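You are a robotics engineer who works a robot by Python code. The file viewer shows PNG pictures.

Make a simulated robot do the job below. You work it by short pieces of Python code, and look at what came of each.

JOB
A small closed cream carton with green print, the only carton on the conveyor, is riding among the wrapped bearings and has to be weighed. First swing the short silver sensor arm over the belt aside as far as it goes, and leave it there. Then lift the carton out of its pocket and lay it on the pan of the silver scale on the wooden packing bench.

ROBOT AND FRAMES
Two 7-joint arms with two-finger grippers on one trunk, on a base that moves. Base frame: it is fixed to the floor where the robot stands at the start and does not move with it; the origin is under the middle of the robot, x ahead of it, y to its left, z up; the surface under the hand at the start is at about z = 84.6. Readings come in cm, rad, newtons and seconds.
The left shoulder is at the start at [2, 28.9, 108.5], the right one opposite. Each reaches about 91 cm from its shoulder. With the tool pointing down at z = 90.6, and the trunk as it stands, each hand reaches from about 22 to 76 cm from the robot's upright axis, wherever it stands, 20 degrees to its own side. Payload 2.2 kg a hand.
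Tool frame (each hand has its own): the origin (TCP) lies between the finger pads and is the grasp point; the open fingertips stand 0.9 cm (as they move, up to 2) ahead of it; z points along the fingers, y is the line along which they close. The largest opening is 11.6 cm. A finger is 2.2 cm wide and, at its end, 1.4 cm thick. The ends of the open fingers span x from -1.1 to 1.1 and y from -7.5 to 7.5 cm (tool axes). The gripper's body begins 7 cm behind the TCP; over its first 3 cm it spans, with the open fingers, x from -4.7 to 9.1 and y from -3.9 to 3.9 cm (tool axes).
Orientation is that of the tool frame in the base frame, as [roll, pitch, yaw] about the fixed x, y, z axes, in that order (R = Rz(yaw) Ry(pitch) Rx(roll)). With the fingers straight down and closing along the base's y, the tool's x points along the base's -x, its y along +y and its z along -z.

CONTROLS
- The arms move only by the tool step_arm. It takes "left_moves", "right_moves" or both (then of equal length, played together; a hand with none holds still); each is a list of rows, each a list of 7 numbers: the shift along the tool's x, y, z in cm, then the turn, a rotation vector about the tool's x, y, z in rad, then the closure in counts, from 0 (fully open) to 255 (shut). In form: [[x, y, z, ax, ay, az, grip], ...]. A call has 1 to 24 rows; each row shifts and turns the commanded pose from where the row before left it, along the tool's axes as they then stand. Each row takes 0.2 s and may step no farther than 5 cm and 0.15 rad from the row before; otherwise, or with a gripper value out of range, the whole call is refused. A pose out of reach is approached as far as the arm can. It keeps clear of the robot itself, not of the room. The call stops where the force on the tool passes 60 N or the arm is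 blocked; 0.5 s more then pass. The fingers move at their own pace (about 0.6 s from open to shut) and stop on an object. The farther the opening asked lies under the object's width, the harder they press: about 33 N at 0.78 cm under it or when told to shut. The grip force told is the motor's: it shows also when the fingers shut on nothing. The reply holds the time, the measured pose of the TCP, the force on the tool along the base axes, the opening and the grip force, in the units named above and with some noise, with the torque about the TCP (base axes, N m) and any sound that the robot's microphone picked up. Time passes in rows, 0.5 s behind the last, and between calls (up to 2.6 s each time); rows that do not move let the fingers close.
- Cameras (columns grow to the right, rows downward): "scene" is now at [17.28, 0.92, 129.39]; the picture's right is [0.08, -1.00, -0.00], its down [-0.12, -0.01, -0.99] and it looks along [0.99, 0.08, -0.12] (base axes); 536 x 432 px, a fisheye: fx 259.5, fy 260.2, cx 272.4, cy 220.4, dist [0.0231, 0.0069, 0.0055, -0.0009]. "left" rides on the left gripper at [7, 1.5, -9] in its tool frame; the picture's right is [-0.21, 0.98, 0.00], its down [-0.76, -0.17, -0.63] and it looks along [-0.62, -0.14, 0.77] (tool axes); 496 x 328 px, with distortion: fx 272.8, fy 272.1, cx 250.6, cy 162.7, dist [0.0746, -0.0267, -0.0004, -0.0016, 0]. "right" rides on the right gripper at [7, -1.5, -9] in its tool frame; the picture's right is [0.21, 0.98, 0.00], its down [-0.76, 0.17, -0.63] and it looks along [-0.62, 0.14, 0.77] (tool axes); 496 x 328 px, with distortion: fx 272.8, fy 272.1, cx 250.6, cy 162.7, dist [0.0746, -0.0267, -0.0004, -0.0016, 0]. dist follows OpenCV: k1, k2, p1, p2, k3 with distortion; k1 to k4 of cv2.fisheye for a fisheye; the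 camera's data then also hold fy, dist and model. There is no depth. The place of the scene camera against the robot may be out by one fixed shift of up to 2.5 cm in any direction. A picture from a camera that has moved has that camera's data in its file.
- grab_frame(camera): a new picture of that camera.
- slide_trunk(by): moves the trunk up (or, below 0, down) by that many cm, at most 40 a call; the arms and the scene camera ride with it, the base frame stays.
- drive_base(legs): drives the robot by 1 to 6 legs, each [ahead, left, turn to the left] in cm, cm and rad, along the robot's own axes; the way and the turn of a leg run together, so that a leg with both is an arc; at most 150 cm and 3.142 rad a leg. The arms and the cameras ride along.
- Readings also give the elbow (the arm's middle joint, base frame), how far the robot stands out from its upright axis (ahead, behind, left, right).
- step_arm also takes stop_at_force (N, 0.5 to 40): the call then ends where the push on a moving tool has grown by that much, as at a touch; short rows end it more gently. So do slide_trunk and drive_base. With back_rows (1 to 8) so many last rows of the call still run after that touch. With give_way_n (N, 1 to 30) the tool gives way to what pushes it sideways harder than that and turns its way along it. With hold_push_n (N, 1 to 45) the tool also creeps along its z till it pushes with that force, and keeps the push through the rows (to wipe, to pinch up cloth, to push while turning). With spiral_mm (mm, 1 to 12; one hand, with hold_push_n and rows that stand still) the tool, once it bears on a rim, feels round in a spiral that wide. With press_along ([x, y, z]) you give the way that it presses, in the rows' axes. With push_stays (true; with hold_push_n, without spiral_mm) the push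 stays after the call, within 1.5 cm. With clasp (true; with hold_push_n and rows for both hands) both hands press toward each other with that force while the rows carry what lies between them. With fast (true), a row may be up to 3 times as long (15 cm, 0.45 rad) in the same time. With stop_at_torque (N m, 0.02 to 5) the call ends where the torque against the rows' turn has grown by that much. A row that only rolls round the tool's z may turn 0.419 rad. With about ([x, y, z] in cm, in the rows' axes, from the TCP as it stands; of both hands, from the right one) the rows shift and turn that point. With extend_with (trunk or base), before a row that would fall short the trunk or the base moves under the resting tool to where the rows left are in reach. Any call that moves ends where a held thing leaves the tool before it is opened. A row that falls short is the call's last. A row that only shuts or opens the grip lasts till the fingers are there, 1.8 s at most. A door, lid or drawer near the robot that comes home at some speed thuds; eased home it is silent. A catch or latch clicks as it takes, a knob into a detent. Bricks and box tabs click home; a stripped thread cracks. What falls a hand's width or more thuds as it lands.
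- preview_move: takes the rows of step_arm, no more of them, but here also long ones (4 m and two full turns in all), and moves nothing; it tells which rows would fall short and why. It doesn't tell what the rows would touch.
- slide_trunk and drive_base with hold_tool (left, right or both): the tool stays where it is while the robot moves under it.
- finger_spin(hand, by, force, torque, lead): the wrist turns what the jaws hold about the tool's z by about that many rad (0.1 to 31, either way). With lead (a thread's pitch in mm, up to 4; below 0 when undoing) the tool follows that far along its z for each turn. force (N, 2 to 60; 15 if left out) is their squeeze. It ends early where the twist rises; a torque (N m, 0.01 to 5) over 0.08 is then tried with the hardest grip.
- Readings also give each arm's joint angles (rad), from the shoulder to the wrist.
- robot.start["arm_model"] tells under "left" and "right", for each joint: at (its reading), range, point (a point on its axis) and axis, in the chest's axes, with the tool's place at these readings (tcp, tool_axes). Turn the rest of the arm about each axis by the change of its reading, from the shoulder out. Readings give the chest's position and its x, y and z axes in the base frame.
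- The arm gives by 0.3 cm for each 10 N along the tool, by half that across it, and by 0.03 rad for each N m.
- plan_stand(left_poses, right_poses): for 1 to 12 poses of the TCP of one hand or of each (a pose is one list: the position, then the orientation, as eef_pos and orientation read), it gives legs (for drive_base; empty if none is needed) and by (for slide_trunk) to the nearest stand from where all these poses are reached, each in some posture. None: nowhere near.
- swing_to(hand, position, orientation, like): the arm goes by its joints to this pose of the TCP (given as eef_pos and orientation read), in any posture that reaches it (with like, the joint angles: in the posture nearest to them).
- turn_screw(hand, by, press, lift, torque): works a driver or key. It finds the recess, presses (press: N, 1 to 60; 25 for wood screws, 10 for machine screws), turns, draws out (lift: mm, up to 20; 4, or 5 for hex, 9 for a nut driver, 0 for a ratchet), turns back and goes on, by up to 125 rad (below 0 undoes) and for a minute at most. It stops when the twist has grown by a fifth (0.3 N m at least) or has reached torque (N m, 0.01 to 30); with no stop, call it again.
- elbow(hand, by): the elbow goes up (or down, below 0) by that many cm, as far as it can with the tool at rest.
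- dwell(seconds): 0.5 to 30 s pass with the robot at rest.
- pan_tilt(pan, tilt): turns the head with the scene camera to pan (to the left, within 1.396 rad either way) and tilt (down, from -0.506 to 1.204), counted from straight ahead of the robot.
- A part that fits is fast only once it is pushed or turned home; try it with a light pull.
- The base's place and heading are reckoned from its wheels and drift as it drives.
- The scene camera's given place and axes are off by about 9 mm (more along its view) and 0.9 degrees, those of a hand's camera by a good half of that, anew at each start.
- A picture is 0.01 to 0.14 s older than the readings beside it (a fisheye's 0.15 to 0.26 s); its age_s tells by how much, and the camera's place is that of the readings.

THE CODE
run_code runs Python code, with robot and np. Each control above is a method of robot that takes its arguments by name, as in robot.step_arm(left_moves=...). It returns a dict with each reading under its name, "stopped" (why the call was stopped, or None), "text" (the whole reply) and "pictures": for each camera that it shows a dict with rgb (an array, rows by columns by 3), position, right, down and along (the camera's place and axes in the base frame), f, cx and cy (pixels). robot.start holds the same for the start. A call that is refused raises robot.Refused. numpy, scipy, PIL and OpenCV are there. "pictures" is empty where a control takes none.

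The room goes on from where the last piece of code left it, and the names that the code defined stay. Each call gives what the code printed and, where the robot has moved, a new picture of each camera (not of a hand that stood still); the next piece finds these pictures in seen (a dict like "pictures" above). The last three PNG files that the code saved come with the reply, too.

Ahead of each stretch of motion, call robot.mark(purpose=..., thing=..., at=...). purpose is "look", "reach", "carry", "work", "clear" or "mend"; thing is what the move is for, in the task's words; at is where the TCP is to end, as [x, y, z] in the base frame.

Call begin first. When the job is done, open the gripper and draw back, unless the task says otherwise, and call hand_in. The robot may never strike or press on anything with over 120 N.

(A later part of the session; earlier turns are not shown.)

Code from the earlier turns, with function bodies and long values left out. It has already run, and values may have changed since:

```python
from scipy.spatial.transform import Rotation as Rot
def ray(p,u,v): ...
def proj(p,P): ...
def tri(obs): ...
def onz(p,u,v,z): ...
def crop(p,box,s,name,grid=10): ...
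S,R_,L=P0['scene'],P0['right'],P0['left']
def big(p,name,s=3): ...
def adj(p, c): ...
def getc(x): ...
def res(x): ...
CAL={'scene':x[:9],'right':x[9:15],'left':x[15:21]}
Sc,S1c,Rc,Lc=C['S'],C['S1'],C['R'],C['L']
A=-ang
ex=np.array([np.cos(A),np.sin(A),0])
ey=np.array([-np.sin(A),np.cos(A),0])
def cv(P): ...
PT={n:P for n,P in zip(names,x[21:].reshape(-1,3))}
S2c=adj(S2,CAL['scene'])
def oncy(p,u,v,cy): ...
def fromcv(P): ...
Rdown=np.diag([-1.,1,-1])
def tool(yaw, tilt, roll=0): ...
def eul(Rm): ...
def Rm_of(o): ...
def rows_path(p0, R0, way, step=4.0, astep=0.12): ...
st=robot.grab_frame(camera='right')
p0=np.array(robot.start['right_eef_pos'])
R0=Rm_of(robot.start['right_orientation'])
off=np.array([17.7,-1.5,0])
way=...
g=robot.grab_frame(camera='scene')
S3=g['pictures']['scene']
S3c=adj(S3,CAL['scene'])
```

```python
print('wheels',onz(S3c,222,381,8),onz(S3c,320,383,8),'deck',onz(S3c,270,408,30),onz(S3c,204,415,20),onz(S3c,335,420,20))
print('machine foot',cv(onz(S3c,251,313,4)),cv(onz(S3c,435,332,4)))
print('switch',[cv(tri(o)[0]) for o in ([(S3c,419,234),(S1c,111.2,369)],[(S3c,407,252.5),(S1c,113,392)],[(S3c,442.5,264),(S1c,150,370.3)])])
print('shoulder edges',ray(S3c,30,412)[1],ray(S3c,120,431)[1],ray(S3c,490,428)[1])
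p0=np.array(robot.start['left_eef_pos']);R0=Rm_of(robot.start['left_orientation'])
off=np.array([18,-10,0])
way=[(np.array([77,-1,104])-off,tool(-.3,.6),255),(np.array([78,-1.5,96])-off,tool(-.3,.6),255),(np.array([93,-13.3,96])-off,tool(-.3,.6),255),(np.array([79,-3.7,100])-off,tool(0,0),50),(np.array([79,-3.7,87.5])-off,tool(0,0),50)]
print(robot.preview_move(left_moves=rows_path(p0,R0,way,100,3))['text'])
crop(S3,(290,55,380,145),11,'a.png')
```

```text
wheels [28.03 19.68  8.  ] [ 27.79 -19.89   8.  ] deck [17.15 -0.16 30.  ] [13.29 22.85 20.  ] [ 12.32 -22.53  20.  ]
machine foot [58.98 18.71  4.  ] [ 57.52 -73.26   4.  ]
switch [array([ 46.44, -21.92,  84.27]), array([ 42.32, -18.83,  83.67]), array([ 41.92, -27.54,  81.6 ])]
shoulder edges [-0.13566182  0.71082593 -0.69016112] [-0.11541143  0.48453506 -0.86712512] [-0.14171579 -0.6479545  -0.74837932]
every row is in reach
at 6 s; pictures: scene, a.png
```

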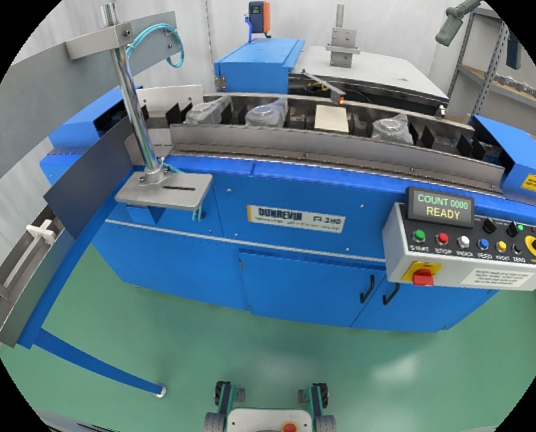

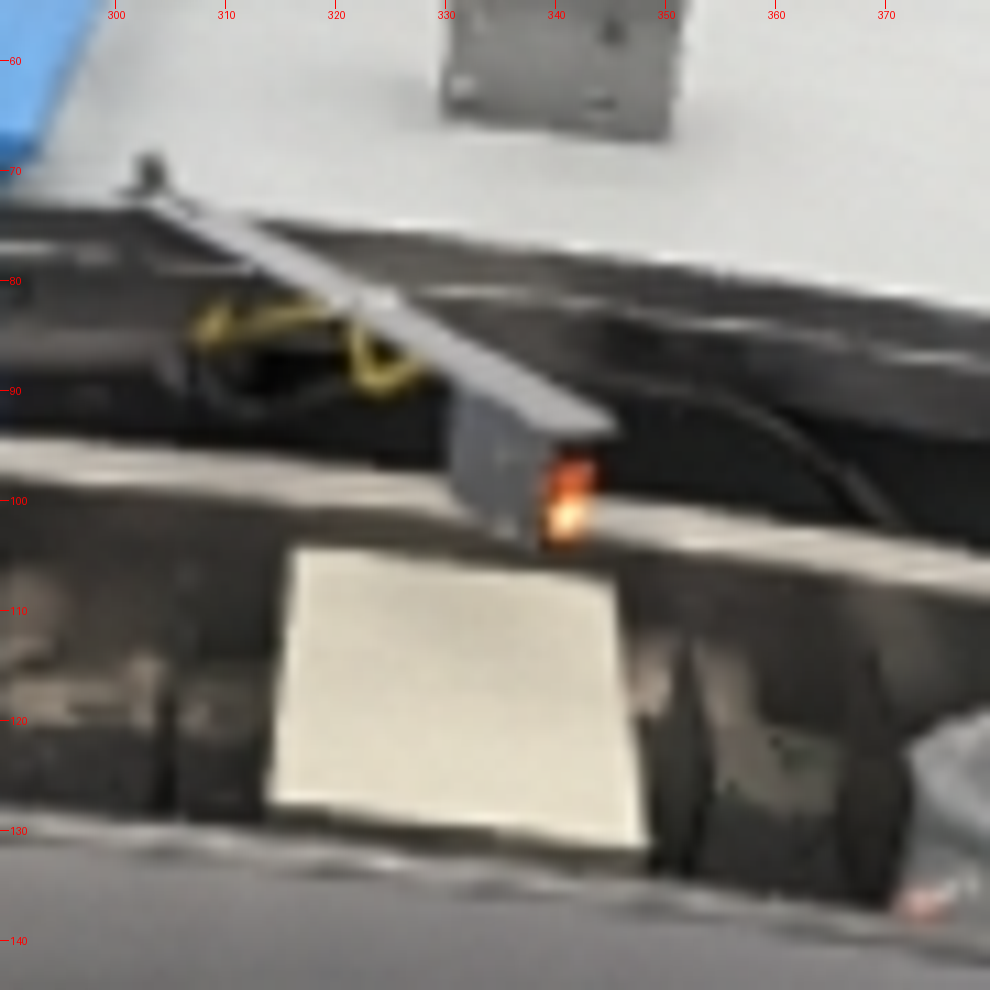

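```python
robot.mark(purpose="reach",thing="sensor arm",at=list(map(float,fromcv([75.8,2.3,122.3]))))
r=robot.drive_base(legs=[[18.3,-10.6,float(A-0.001)]])
print(r['text'])
last=r
def grab(cam):
    p=robot.grab_frame(camera=cam)['pictures'][cam]; p['heading']=last['robot x, y, heading'][2]
    q=adj(p,CAL[cam]); q['raw']=p; return q
S4,L4,R4=grab('scene'),grab('left'),grab('right')
big(S4,'a.png');big(L4,'b.png');big(R4,'c.png')
for p in (S4,L4,R4): print((proj(p,[PT[k] for k in ('cnl','cnr','cfl','cfr','pivtop','tip')])*3+1).round().tolist())
```

```text
t: 8.2
left_eef_pos: [75.29, -9.01, 122.19]
left_orientation: [3.137, -0.002, 2.992]
left_ft_force: [-0.2, 0.0, 0.1]
left_moment: [0.01, -0.03, -0.02]
left_opening: 11.46
left_gripper_force: 0.2
left_joint angles: [2.529, -0.166, 0.29, 0.813, -0.038, -1.696, 0.325]
left_elbow: [45.5, 6.22, 136.22]
right_eef_pos: [60.5, -48.55, 117.11]
right_orientation: [3.137, -0.002, 2.993]
right_ft_force: [-0.1, -0.9, -0.3]
right_moment: [0.0, -0.02, -0.02]
right_opening: 11.44
right_gripper_force: 0.0
right_joint angles: [2.889, 0.019, -0.005, 1.555, -0.016, -1.332, -0.005]
right_elbow: [27.01, -43.12, 142.85]
trunk travel left (down, up): [-22.8, 26.2]
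robot x, y, heading: [17.22, -11.83, -0.147]
stands out: [61.7, 30.6, 35.3, 37.5]
chest position: [17.85, -12.18, 108.46]
chest axes: [[0.9888, -0.1489, -0.0036], [0.1489, 0.9888, 0.0014], [0.0034, -0.0019, 1.0]]
head pan, tilt: [0.0, 0.801]
[[651.0, 523.0], [786.0, 523.0], [689.0, 403.0], [797.0, 401.0], [642.0, 268.0], [758.0, 362.0]]
[[681.0, -105.0], [485.0, -53.0], [757.0, 259.0], [604.0, 288.0], [890.0, 481.0], [572.0, 190.0]]
[[1542.0, 341.0], [1383.0, 308.0], [1327.0, 565.0], [1199.0, 542.0], [1365.0, 786.0], [1392.0, 538.0]]
at 8 s; pictures: scene, right, left, a.png, b.png, c.png
```

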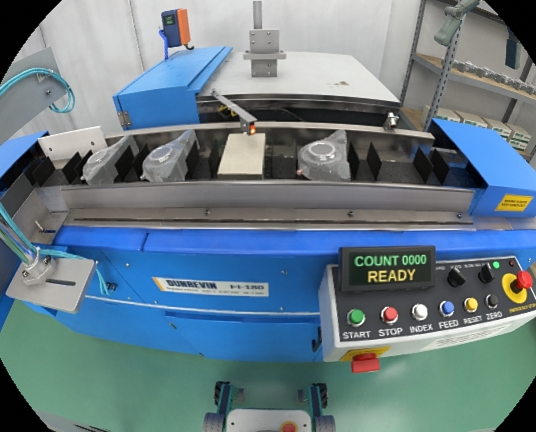

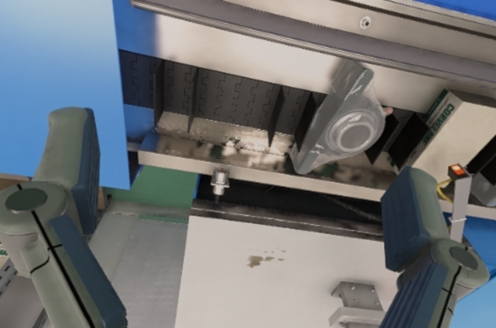

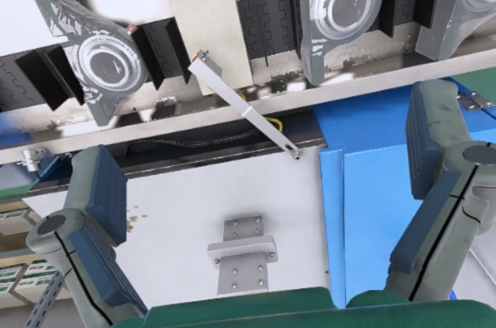

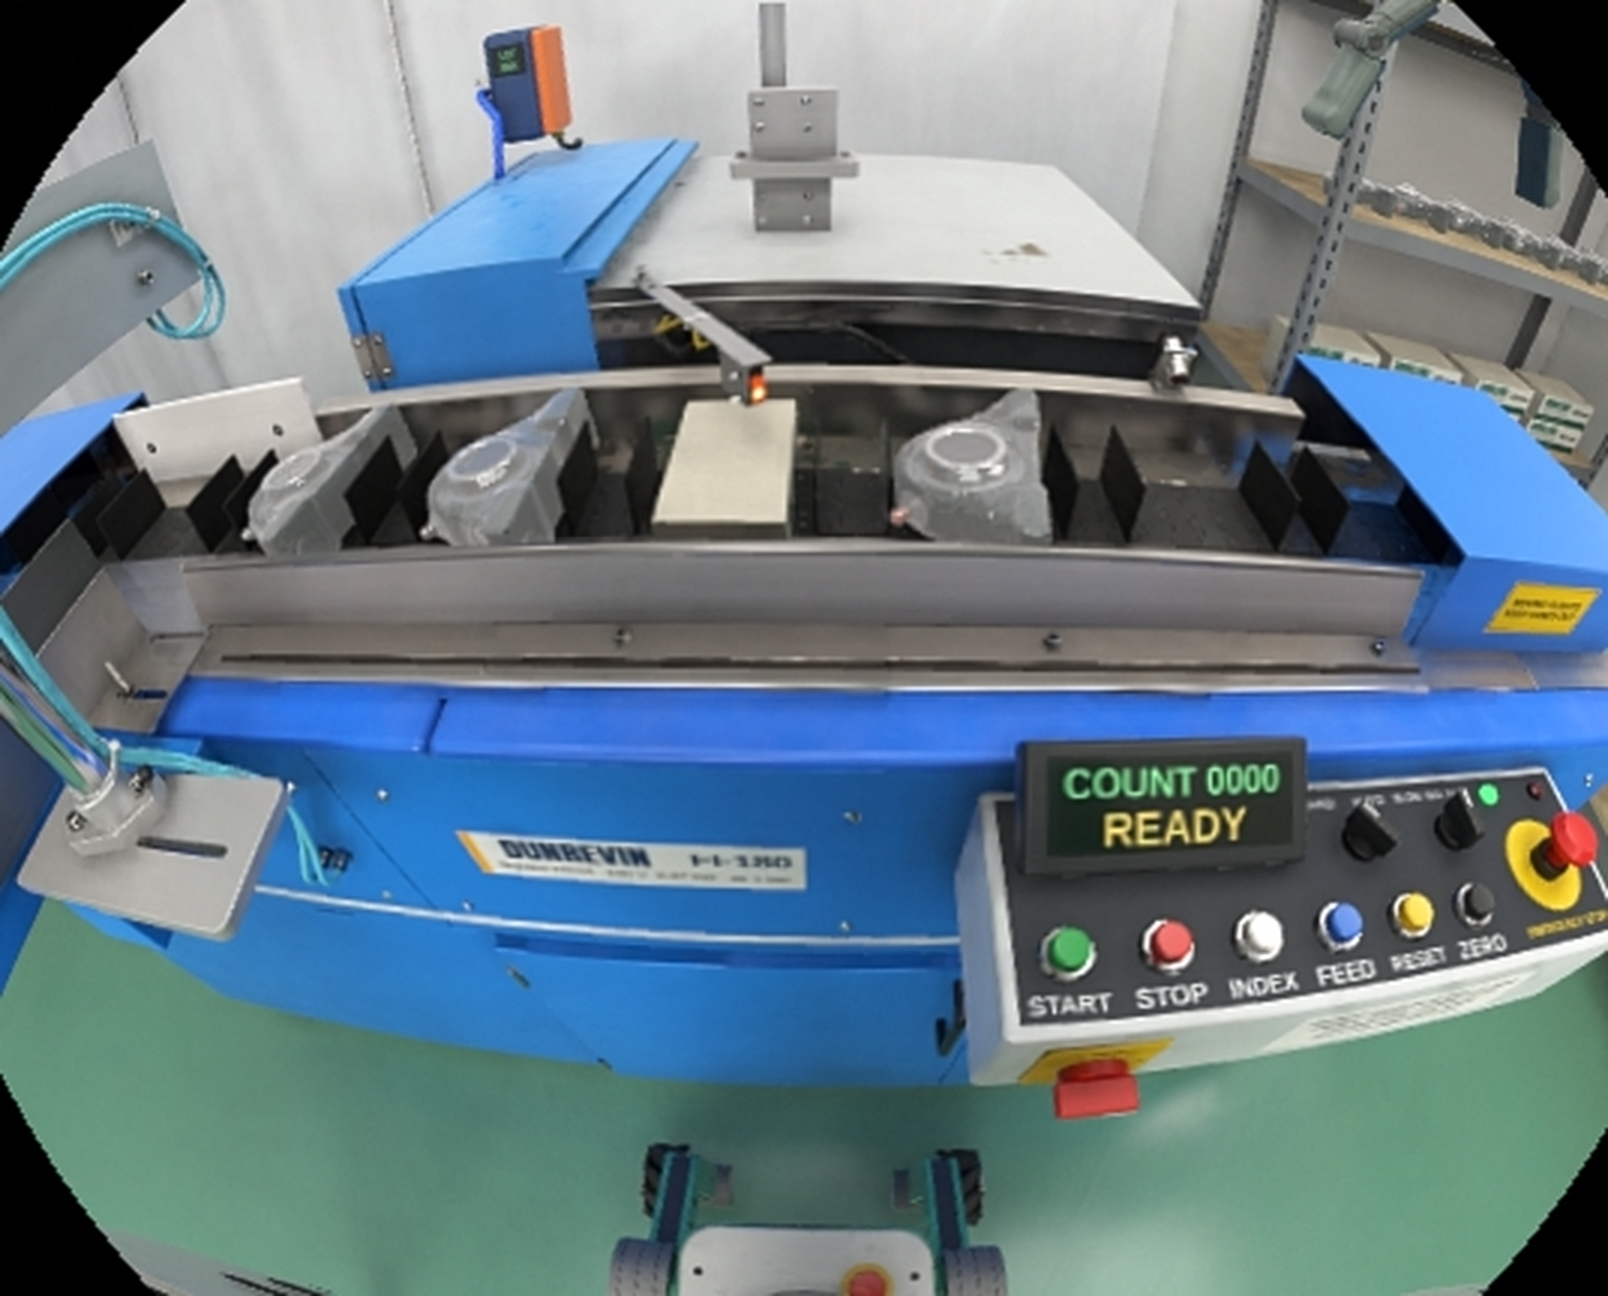

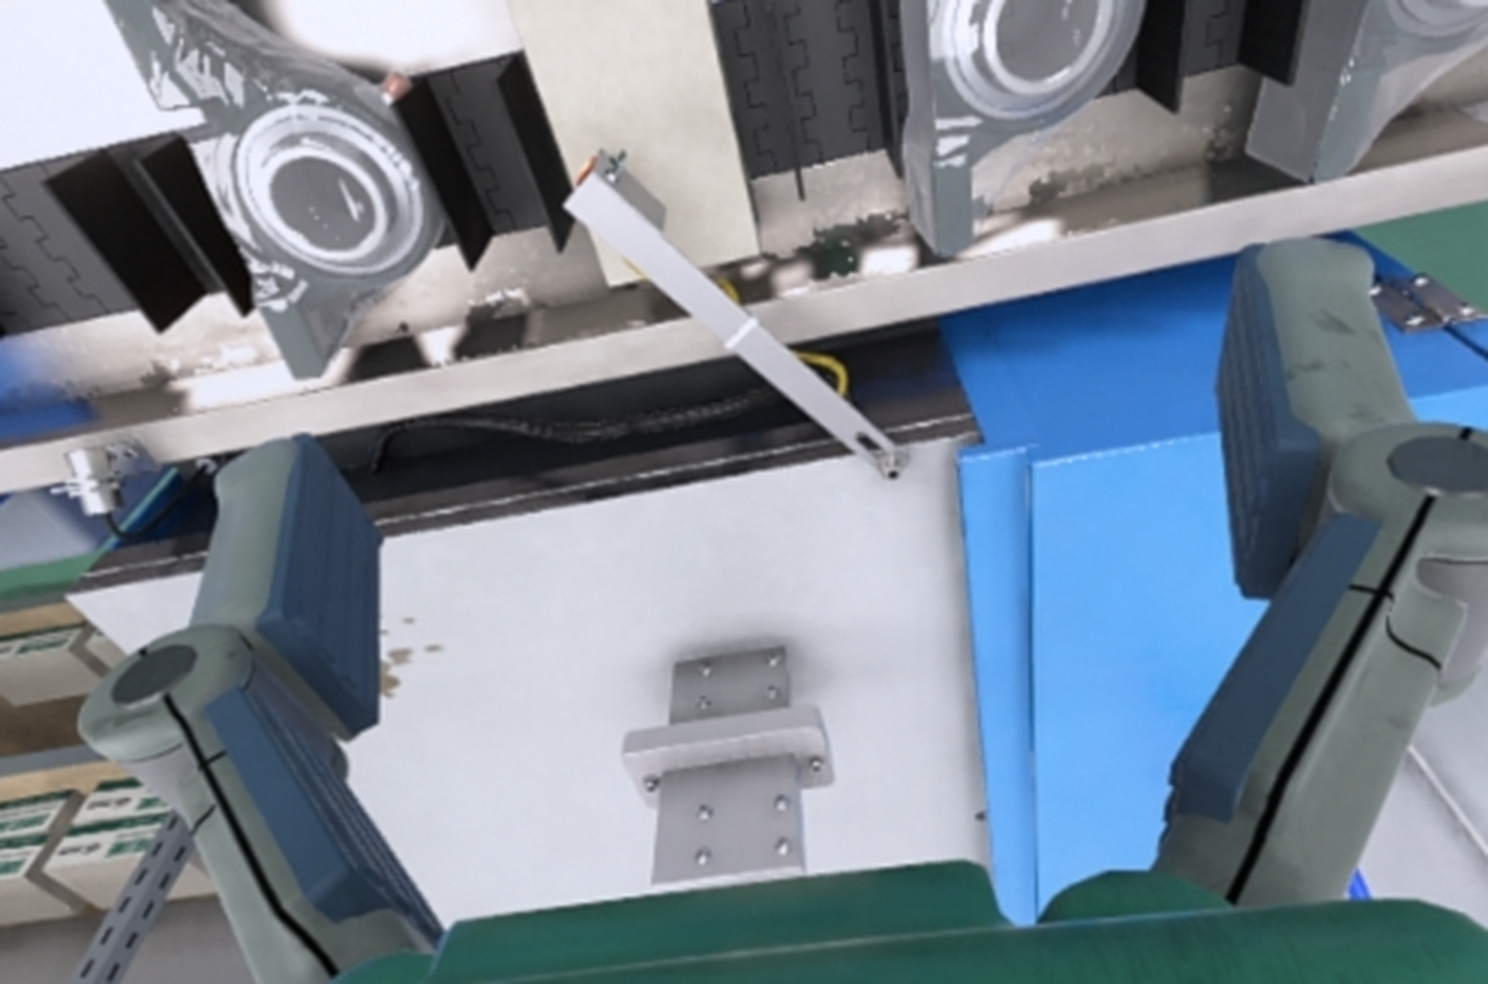

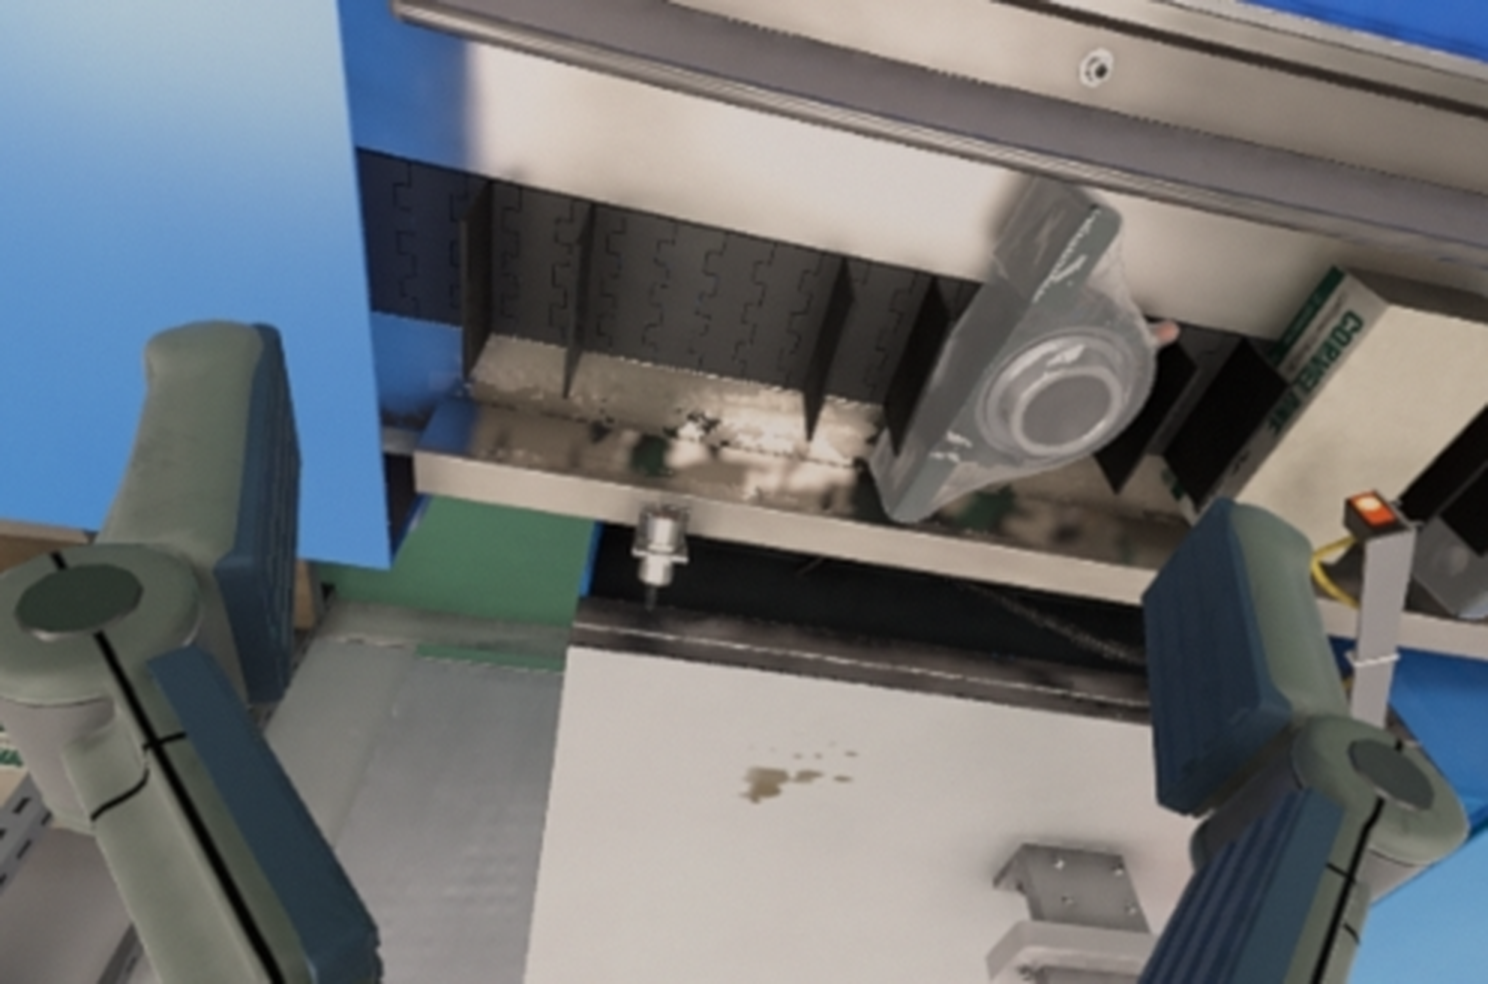

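```python
crop(L4,(150,0,320,170),7,'a.png',10)
crop(S4,(190,80,310,190),10,'b.png',10)
crop(R4,(370,80,496,240),8,'c.png',10)
for nm,(u,v,z) in {'tipR':(187.8,68.3,97.15),'tipL':(198,57.5,97.15),'piv':(296.8,153.5,97.15),'pivtop':(297.2,157.7,98.1),'tab1':(130,177.5,96.8),'tab2':(281,151,96.8),'fr1':(130,174,96),'fr2':(320,138,96),
 'divL far':(267,66,90.6),'divR far':(187,84,90.6),'divR near':(166,28,90.6),'cfl':(252.7,84,90.3),'cfr':(202.5,95,90.3),'cL':(236,0,90.3),'cR':(168,0,90.3)}.items():
    print(nm,cv(onz(L4,u,v,z)))
```

```text
tipR [79.73 -6.48 97.15]
tipL [78.75 -4.8  97.15]
piv [96.01  5.35 97.15]
pivtop [96.08  5.26 98.1 ]
tab1 [ 95.16 -22.47  96.8 ]
tab2 [95.24  3.   96.8 ]
fr1 [ 95.04 -22.69  96.  ]
fr2 [94.69  9.22 96.  ]
divL far [83.91  3.13 90.6 ]
divR far [83.99 -9.39 90.6 ]
divR near [76.07 -9.27 90.6 ]
cfl [86.26  0.46 90.3 ]
cfr [86.33 -7.75 90.3 ]
cL [74.96  0.71 90.3 ]
cR [73.18 -7.77 90.3 ]
at 8 s; pictures: a.png, b.png, c.png
```

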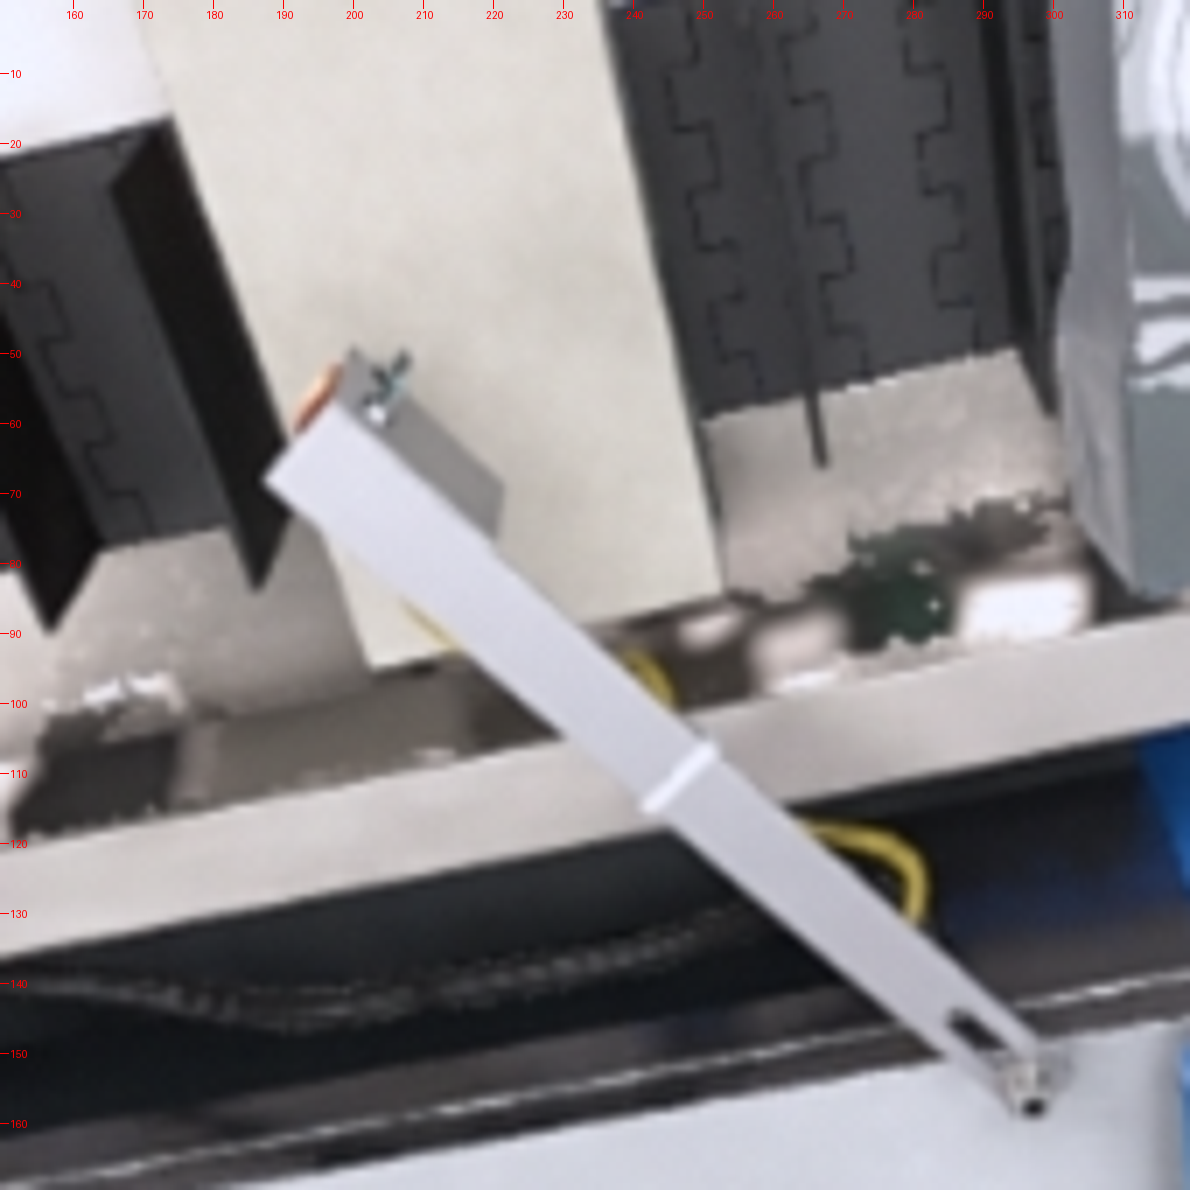

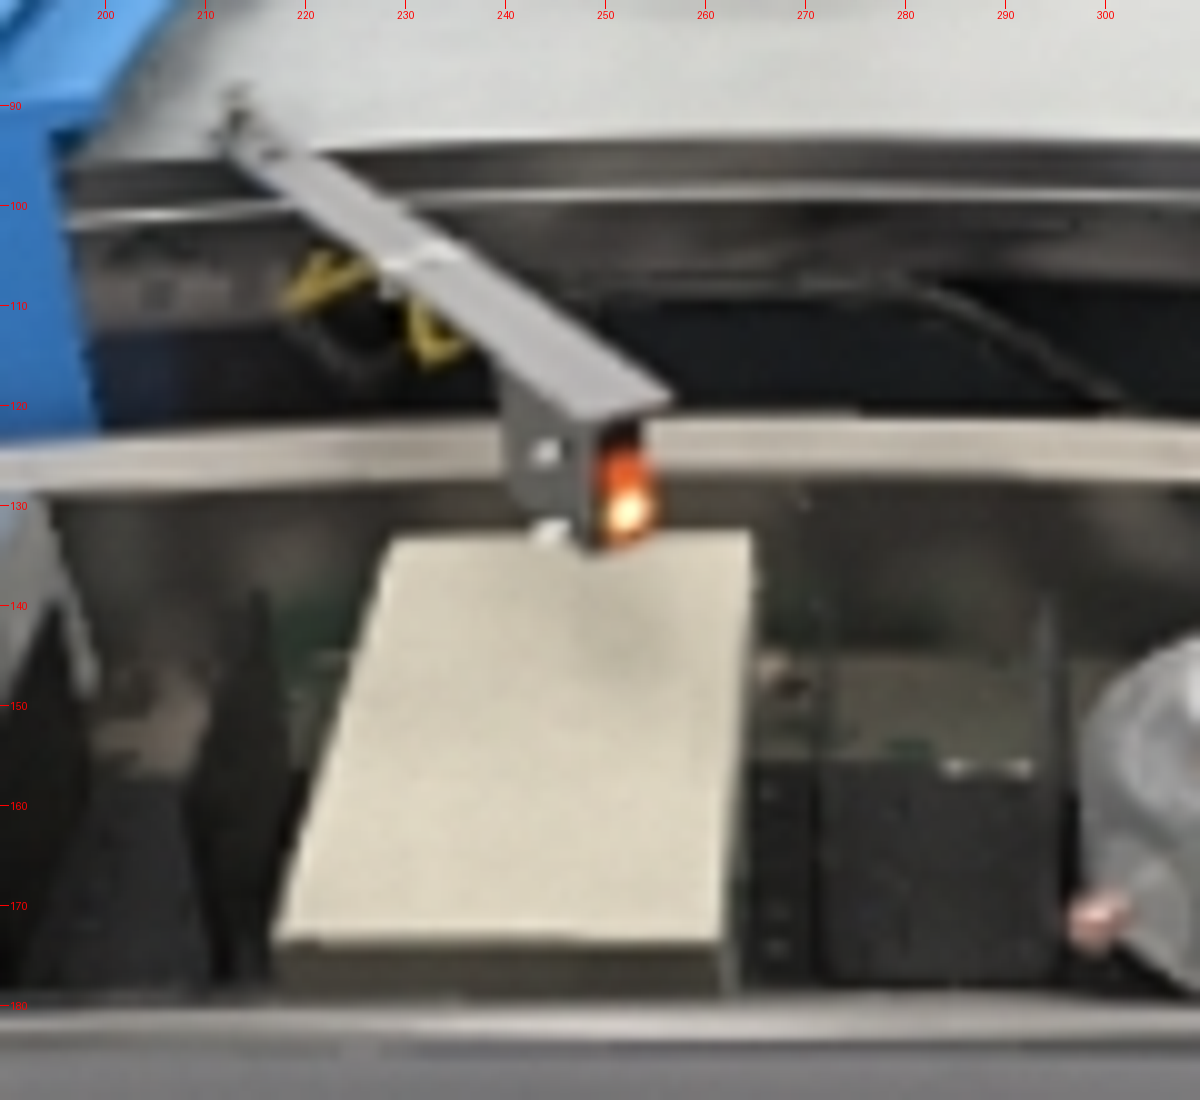

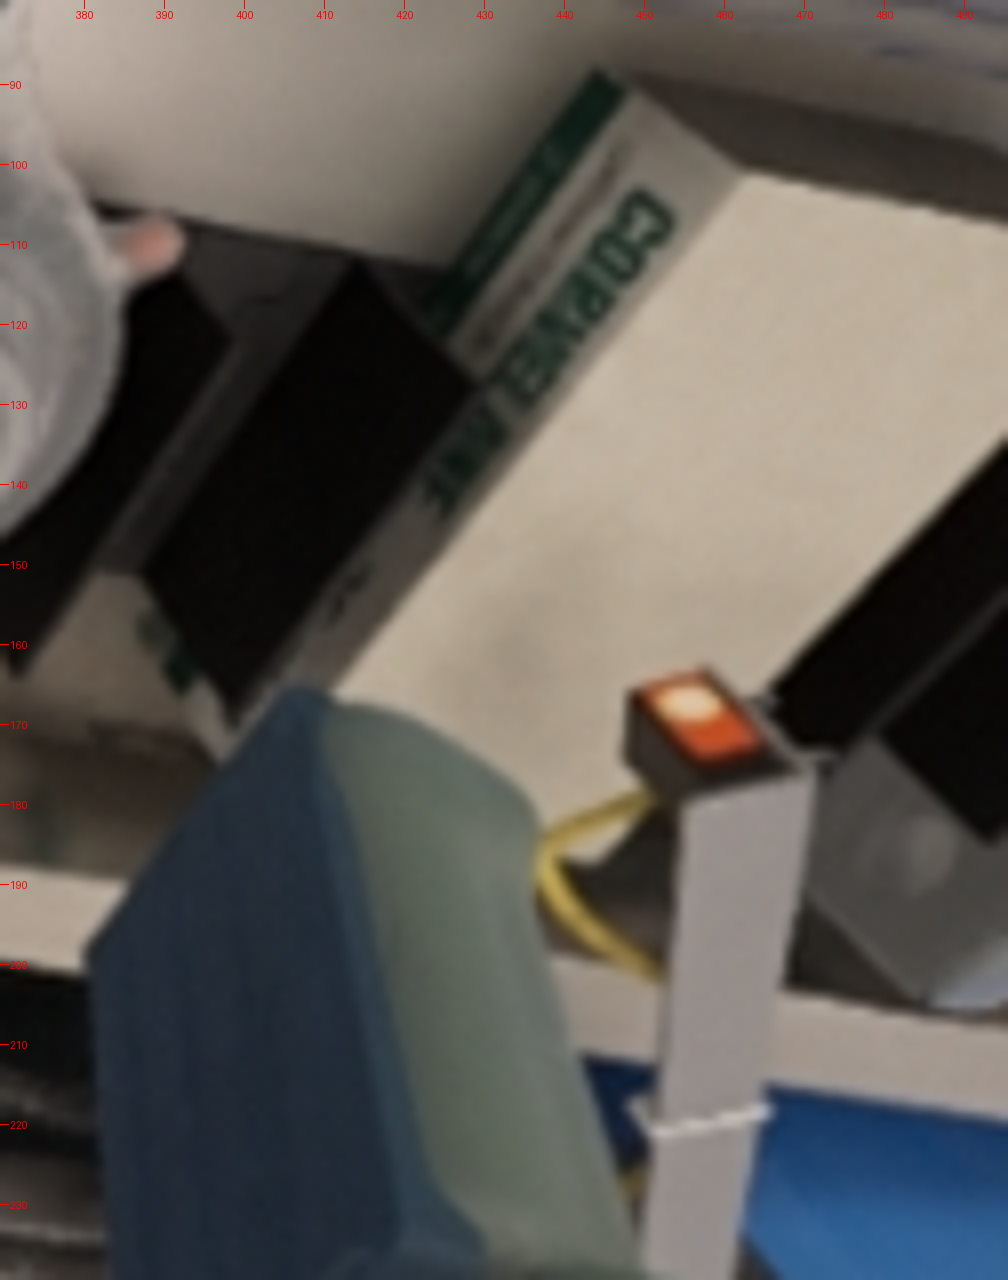

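```python
from scipy.spatial.transform import Slerp
from scipy.interpolate import PchipInterpolator
def cur(h='left'): return np.array(last[h+'_eef_pos'],float),Rm_of(last[h+'_orientation'])
def to_rows(p0,R0,poses):
    rows=[];p=p0;Rm=R0
    for P,Rt,g in poses:
        rows.append([*map(float,Rm.T@(P-p)),*map(float,Rot.from_matrix(Rm.T@Rt).as_rotvec()),int(g)]);p=P;Rm=Rt
    return rows
def smooth(p0,R0,way,n,grip):
    Ps=np.array([p0]+[w[0] for w in way]);Rs=Rot.from_matrix([R0]+[w[1] for w in way])
    d=np.maximum(np.linalg.norm(np.diff(Ps,axis=0),axis=1),30*(Rs[:-1].inv()*Rs[1:]).magnitude())+1e-6
    s=np.r_[0,np.cumsum(d)];s/=s[-1]
    f=PchipInterpolator(s,Ps);sl=Slerp(s,Rs)
    w=np.minimum(1,np.minimum(np.arange(1,n+1),np.arange(n,0,-1))/2.5);t=np.clip(np.cumsum(w)/w.sum(),0,1)
    return [(f(k),sl(k).as_matrix(),grip(k) if callable(grip) else grip) for k in t]
def show(r,h='left'):
    print('stopped:',r['stopped'],'t',r['t']);print('tcp',r[h+'_eef_pos'],'cv',cv(r[h+'_eef_pos']),r[h+'_orientation'],'F',r[h+'_ft_force'],'M',r[h+'_moment'],'open',r[h+'_opening'],r[h+'_gripper_force'])
    print('q',r[h+'_joint angles'],'elbow',r[h+'_elbow'],'chest',r['chest position'],'base',r['robot x, y, heading'])
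    known_=set(robot.start.keys())
    print({k:v for k,v in r.items() if k not in known_})
PIV=np.array([96.05,5.3])
def arc(th,r_=17,d=2.3,z=96.2):
    th=np.radians(th);q=PIV+r_*np.array([-np.cos(th),-np.sin(th)])-d*np.array([np.sin(th),-np.cos(th)])
    return fromcv([q[0],q[1],z])
def arcR(th): 
    k=(th-25)/65; return tool(A-0.2-0.25*k,0.3+0.3*k)
p0,R0=cur()
ap=smooth(p0,R0,[(arc(25),arcR(25))],10,255)
sw=[(arc(t),arcR(t),255) for t in np.linspace(30,90,13)]
print(robot.preview_move(left_moves=to_rows(p0,R0,ap+sw))['text'])
robot.mark(purpose="reach",thing="sensor arm",at=list(map(float,arc(25))))
last=robot.step_arm(left_moves=to_rows(p0,R0,ap));show(last)
S5,L5,R5=grab('scene'),grab('left'),grab('right')
crop(S5,(130,20,330,190),6,'a.png',20);big(L5,'b.png',2);crop(R5,(370,80,496,260),6,'c.png',20)
```

```text
every row is in reach
stopped: None t 11.4
tcp [78.39, -11.43, 96.43] cv [79.22  0.3  96.43] [-3.138, 0.297, 2.792] F [-0.5, 0.9, -0.4] M [-0.03, -0.01, 0.01] open 0.0 25.0
q [2.457, -0.192, 0.283, 1.504, -0.12, -0.632, 0.218] elbow [47.12, 4.83, 134.03] chest [17.85, -12.06, 108.26] base [17.23, -11.79, -0.147]
{"left joints allow a turn about the tool's z of": [3.84, -0.524]}
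at 11 s; pictures: scene, left, a.png, b.png, c.png
```

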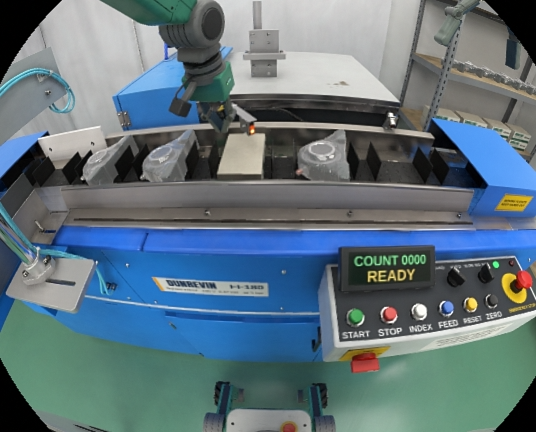

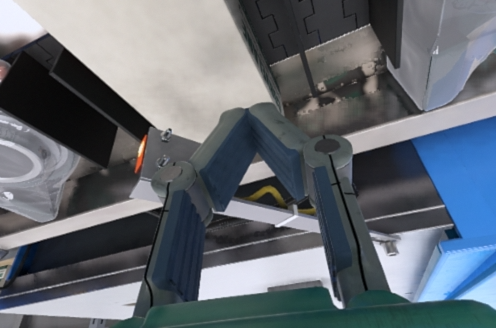

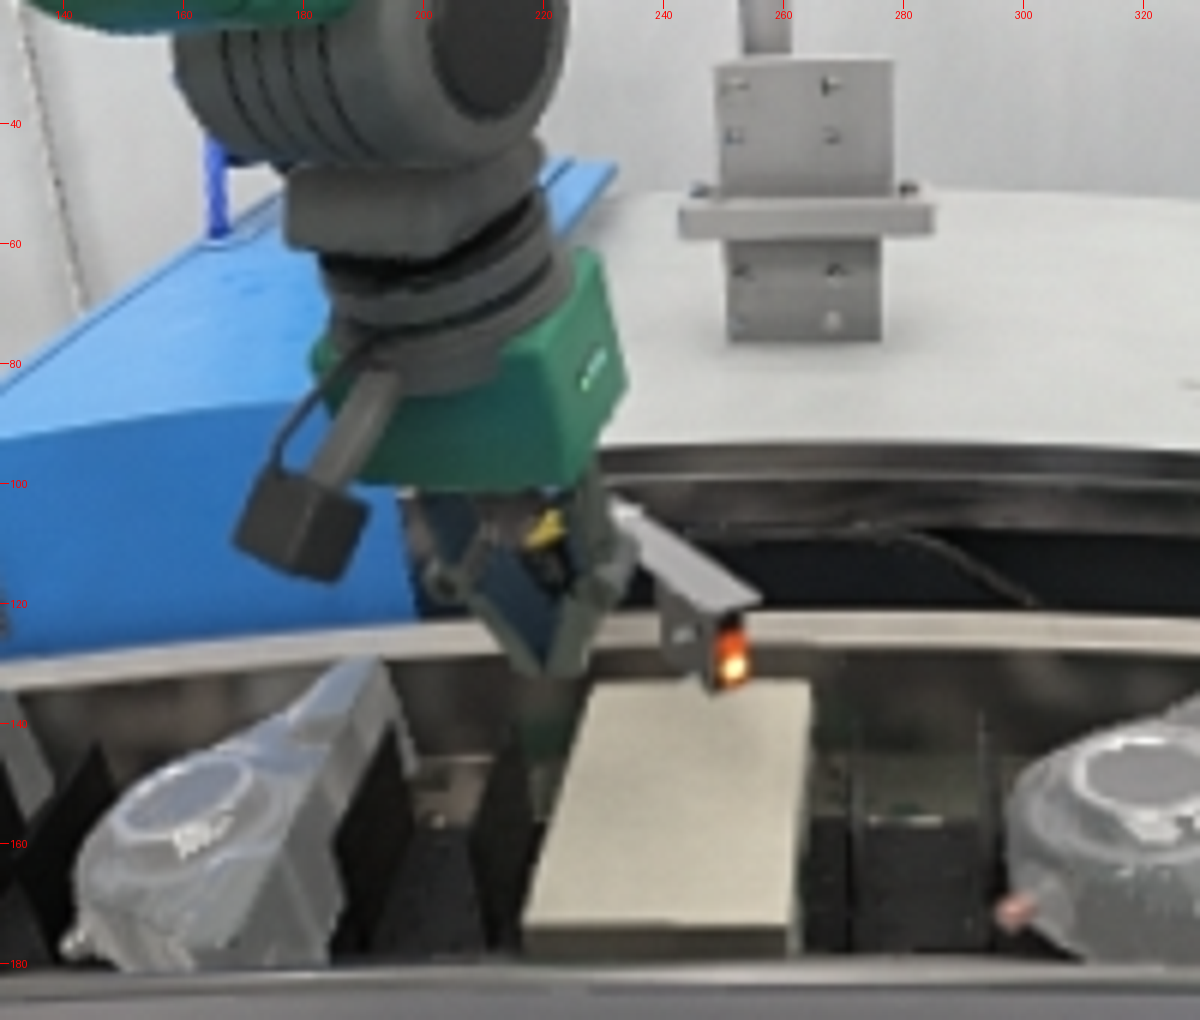

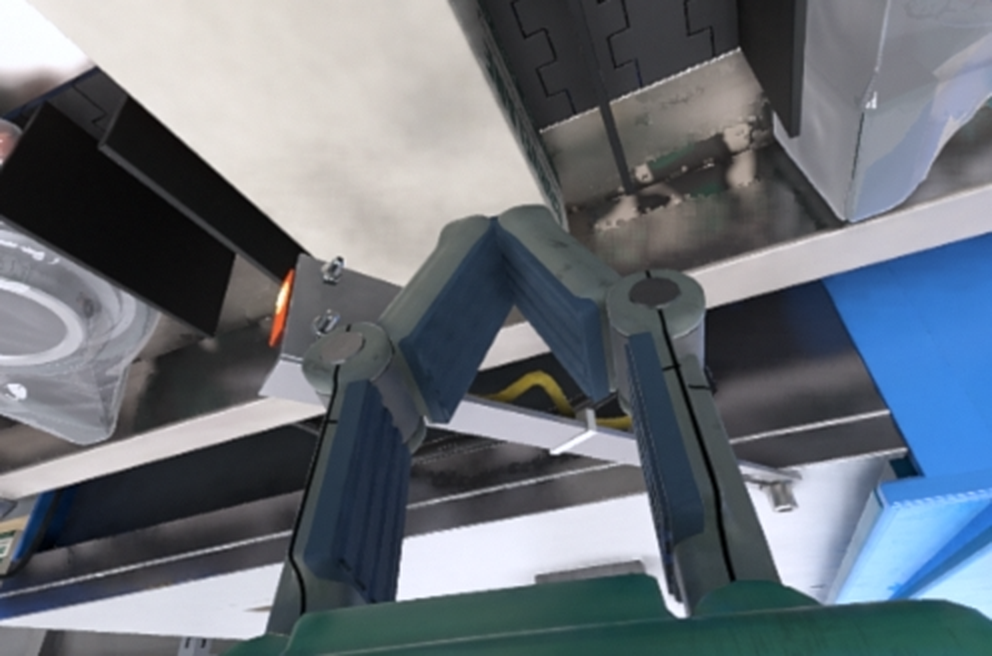

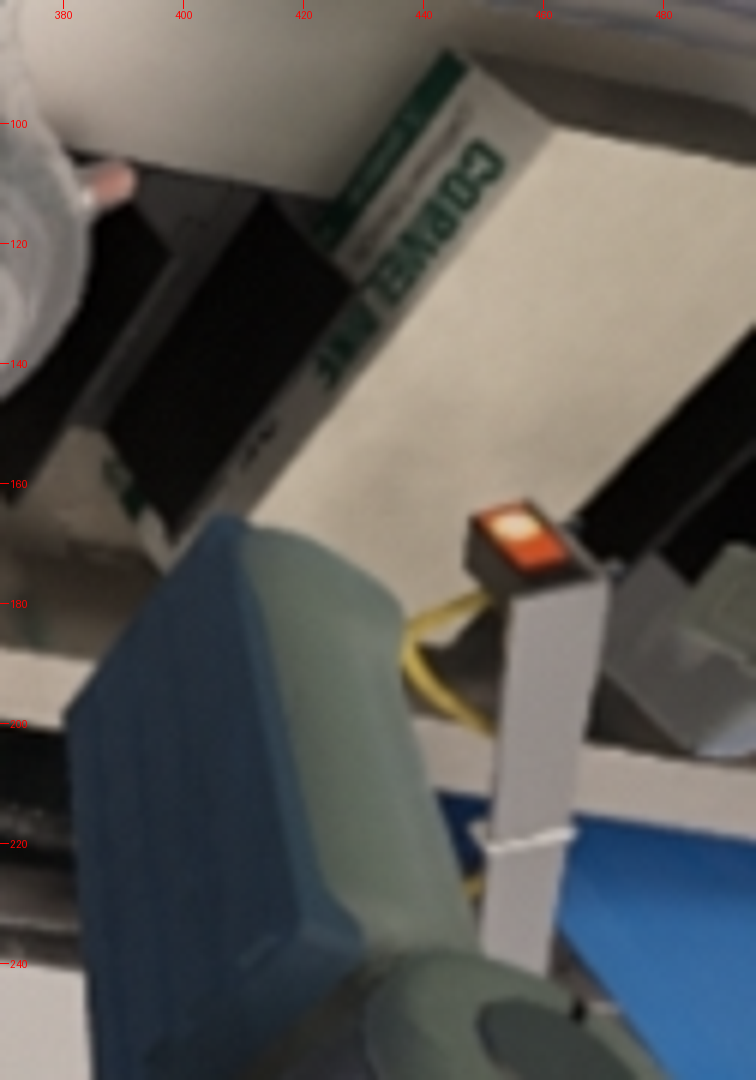

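```python
p0,R0=cur()
sw=[(arc(t,17.2,z=95.8),arcR(t),255) for t in np.linspace(28,90,21)]
robot.mark(purpose="work",thing="sensor arm",at=list(map(float,arc(85,17.2,z=95.8))))
last=robot.step_arm(left_moves=to_rows(p0,R0,sw),stop_at_force=7);show(last)
S6,L6,R6=grab('scene'),grab('left'),grab('right')
crop(S6,(160,20,360,190),6,'a.png',20);big(L6,'b.png',2);crop(R6,(250,80,496,328),5,'c.png',20)
```

```text
stopped: stopped in row 18 (left hand): the force on the tool changed by as much as was asked; the commanded pose now lies on the row's line, as far along as the tool got t 18.8
tcp [87.66, -23.99, 95.7] cv [ 90.25 -10.74  95.7 ] [3.138, 0.542, 2.595] F [-2.7, 2.2, 0.6] M [0.07, -0.01, 0.06] open 0.0 25.3
q [2.155, -0.314, 0.307, 0.983, -0.168, -0.602, 0.117] elbow [51.87, -0.01, 124.84] chest [17.84, -12.03, 108.26] base [17.23, -11.8, -0.147]
{"left joints allow a turn about the tool's z of": [3.491, -0.349], 'stopped in row 18 (left hand)': "the force on the tool changed by as much as was asked; the commanded pose now lies on the row's line, as far along as the tool got"}
at 19 s; pictures: scene, left, a.png, b.png, c.png
```

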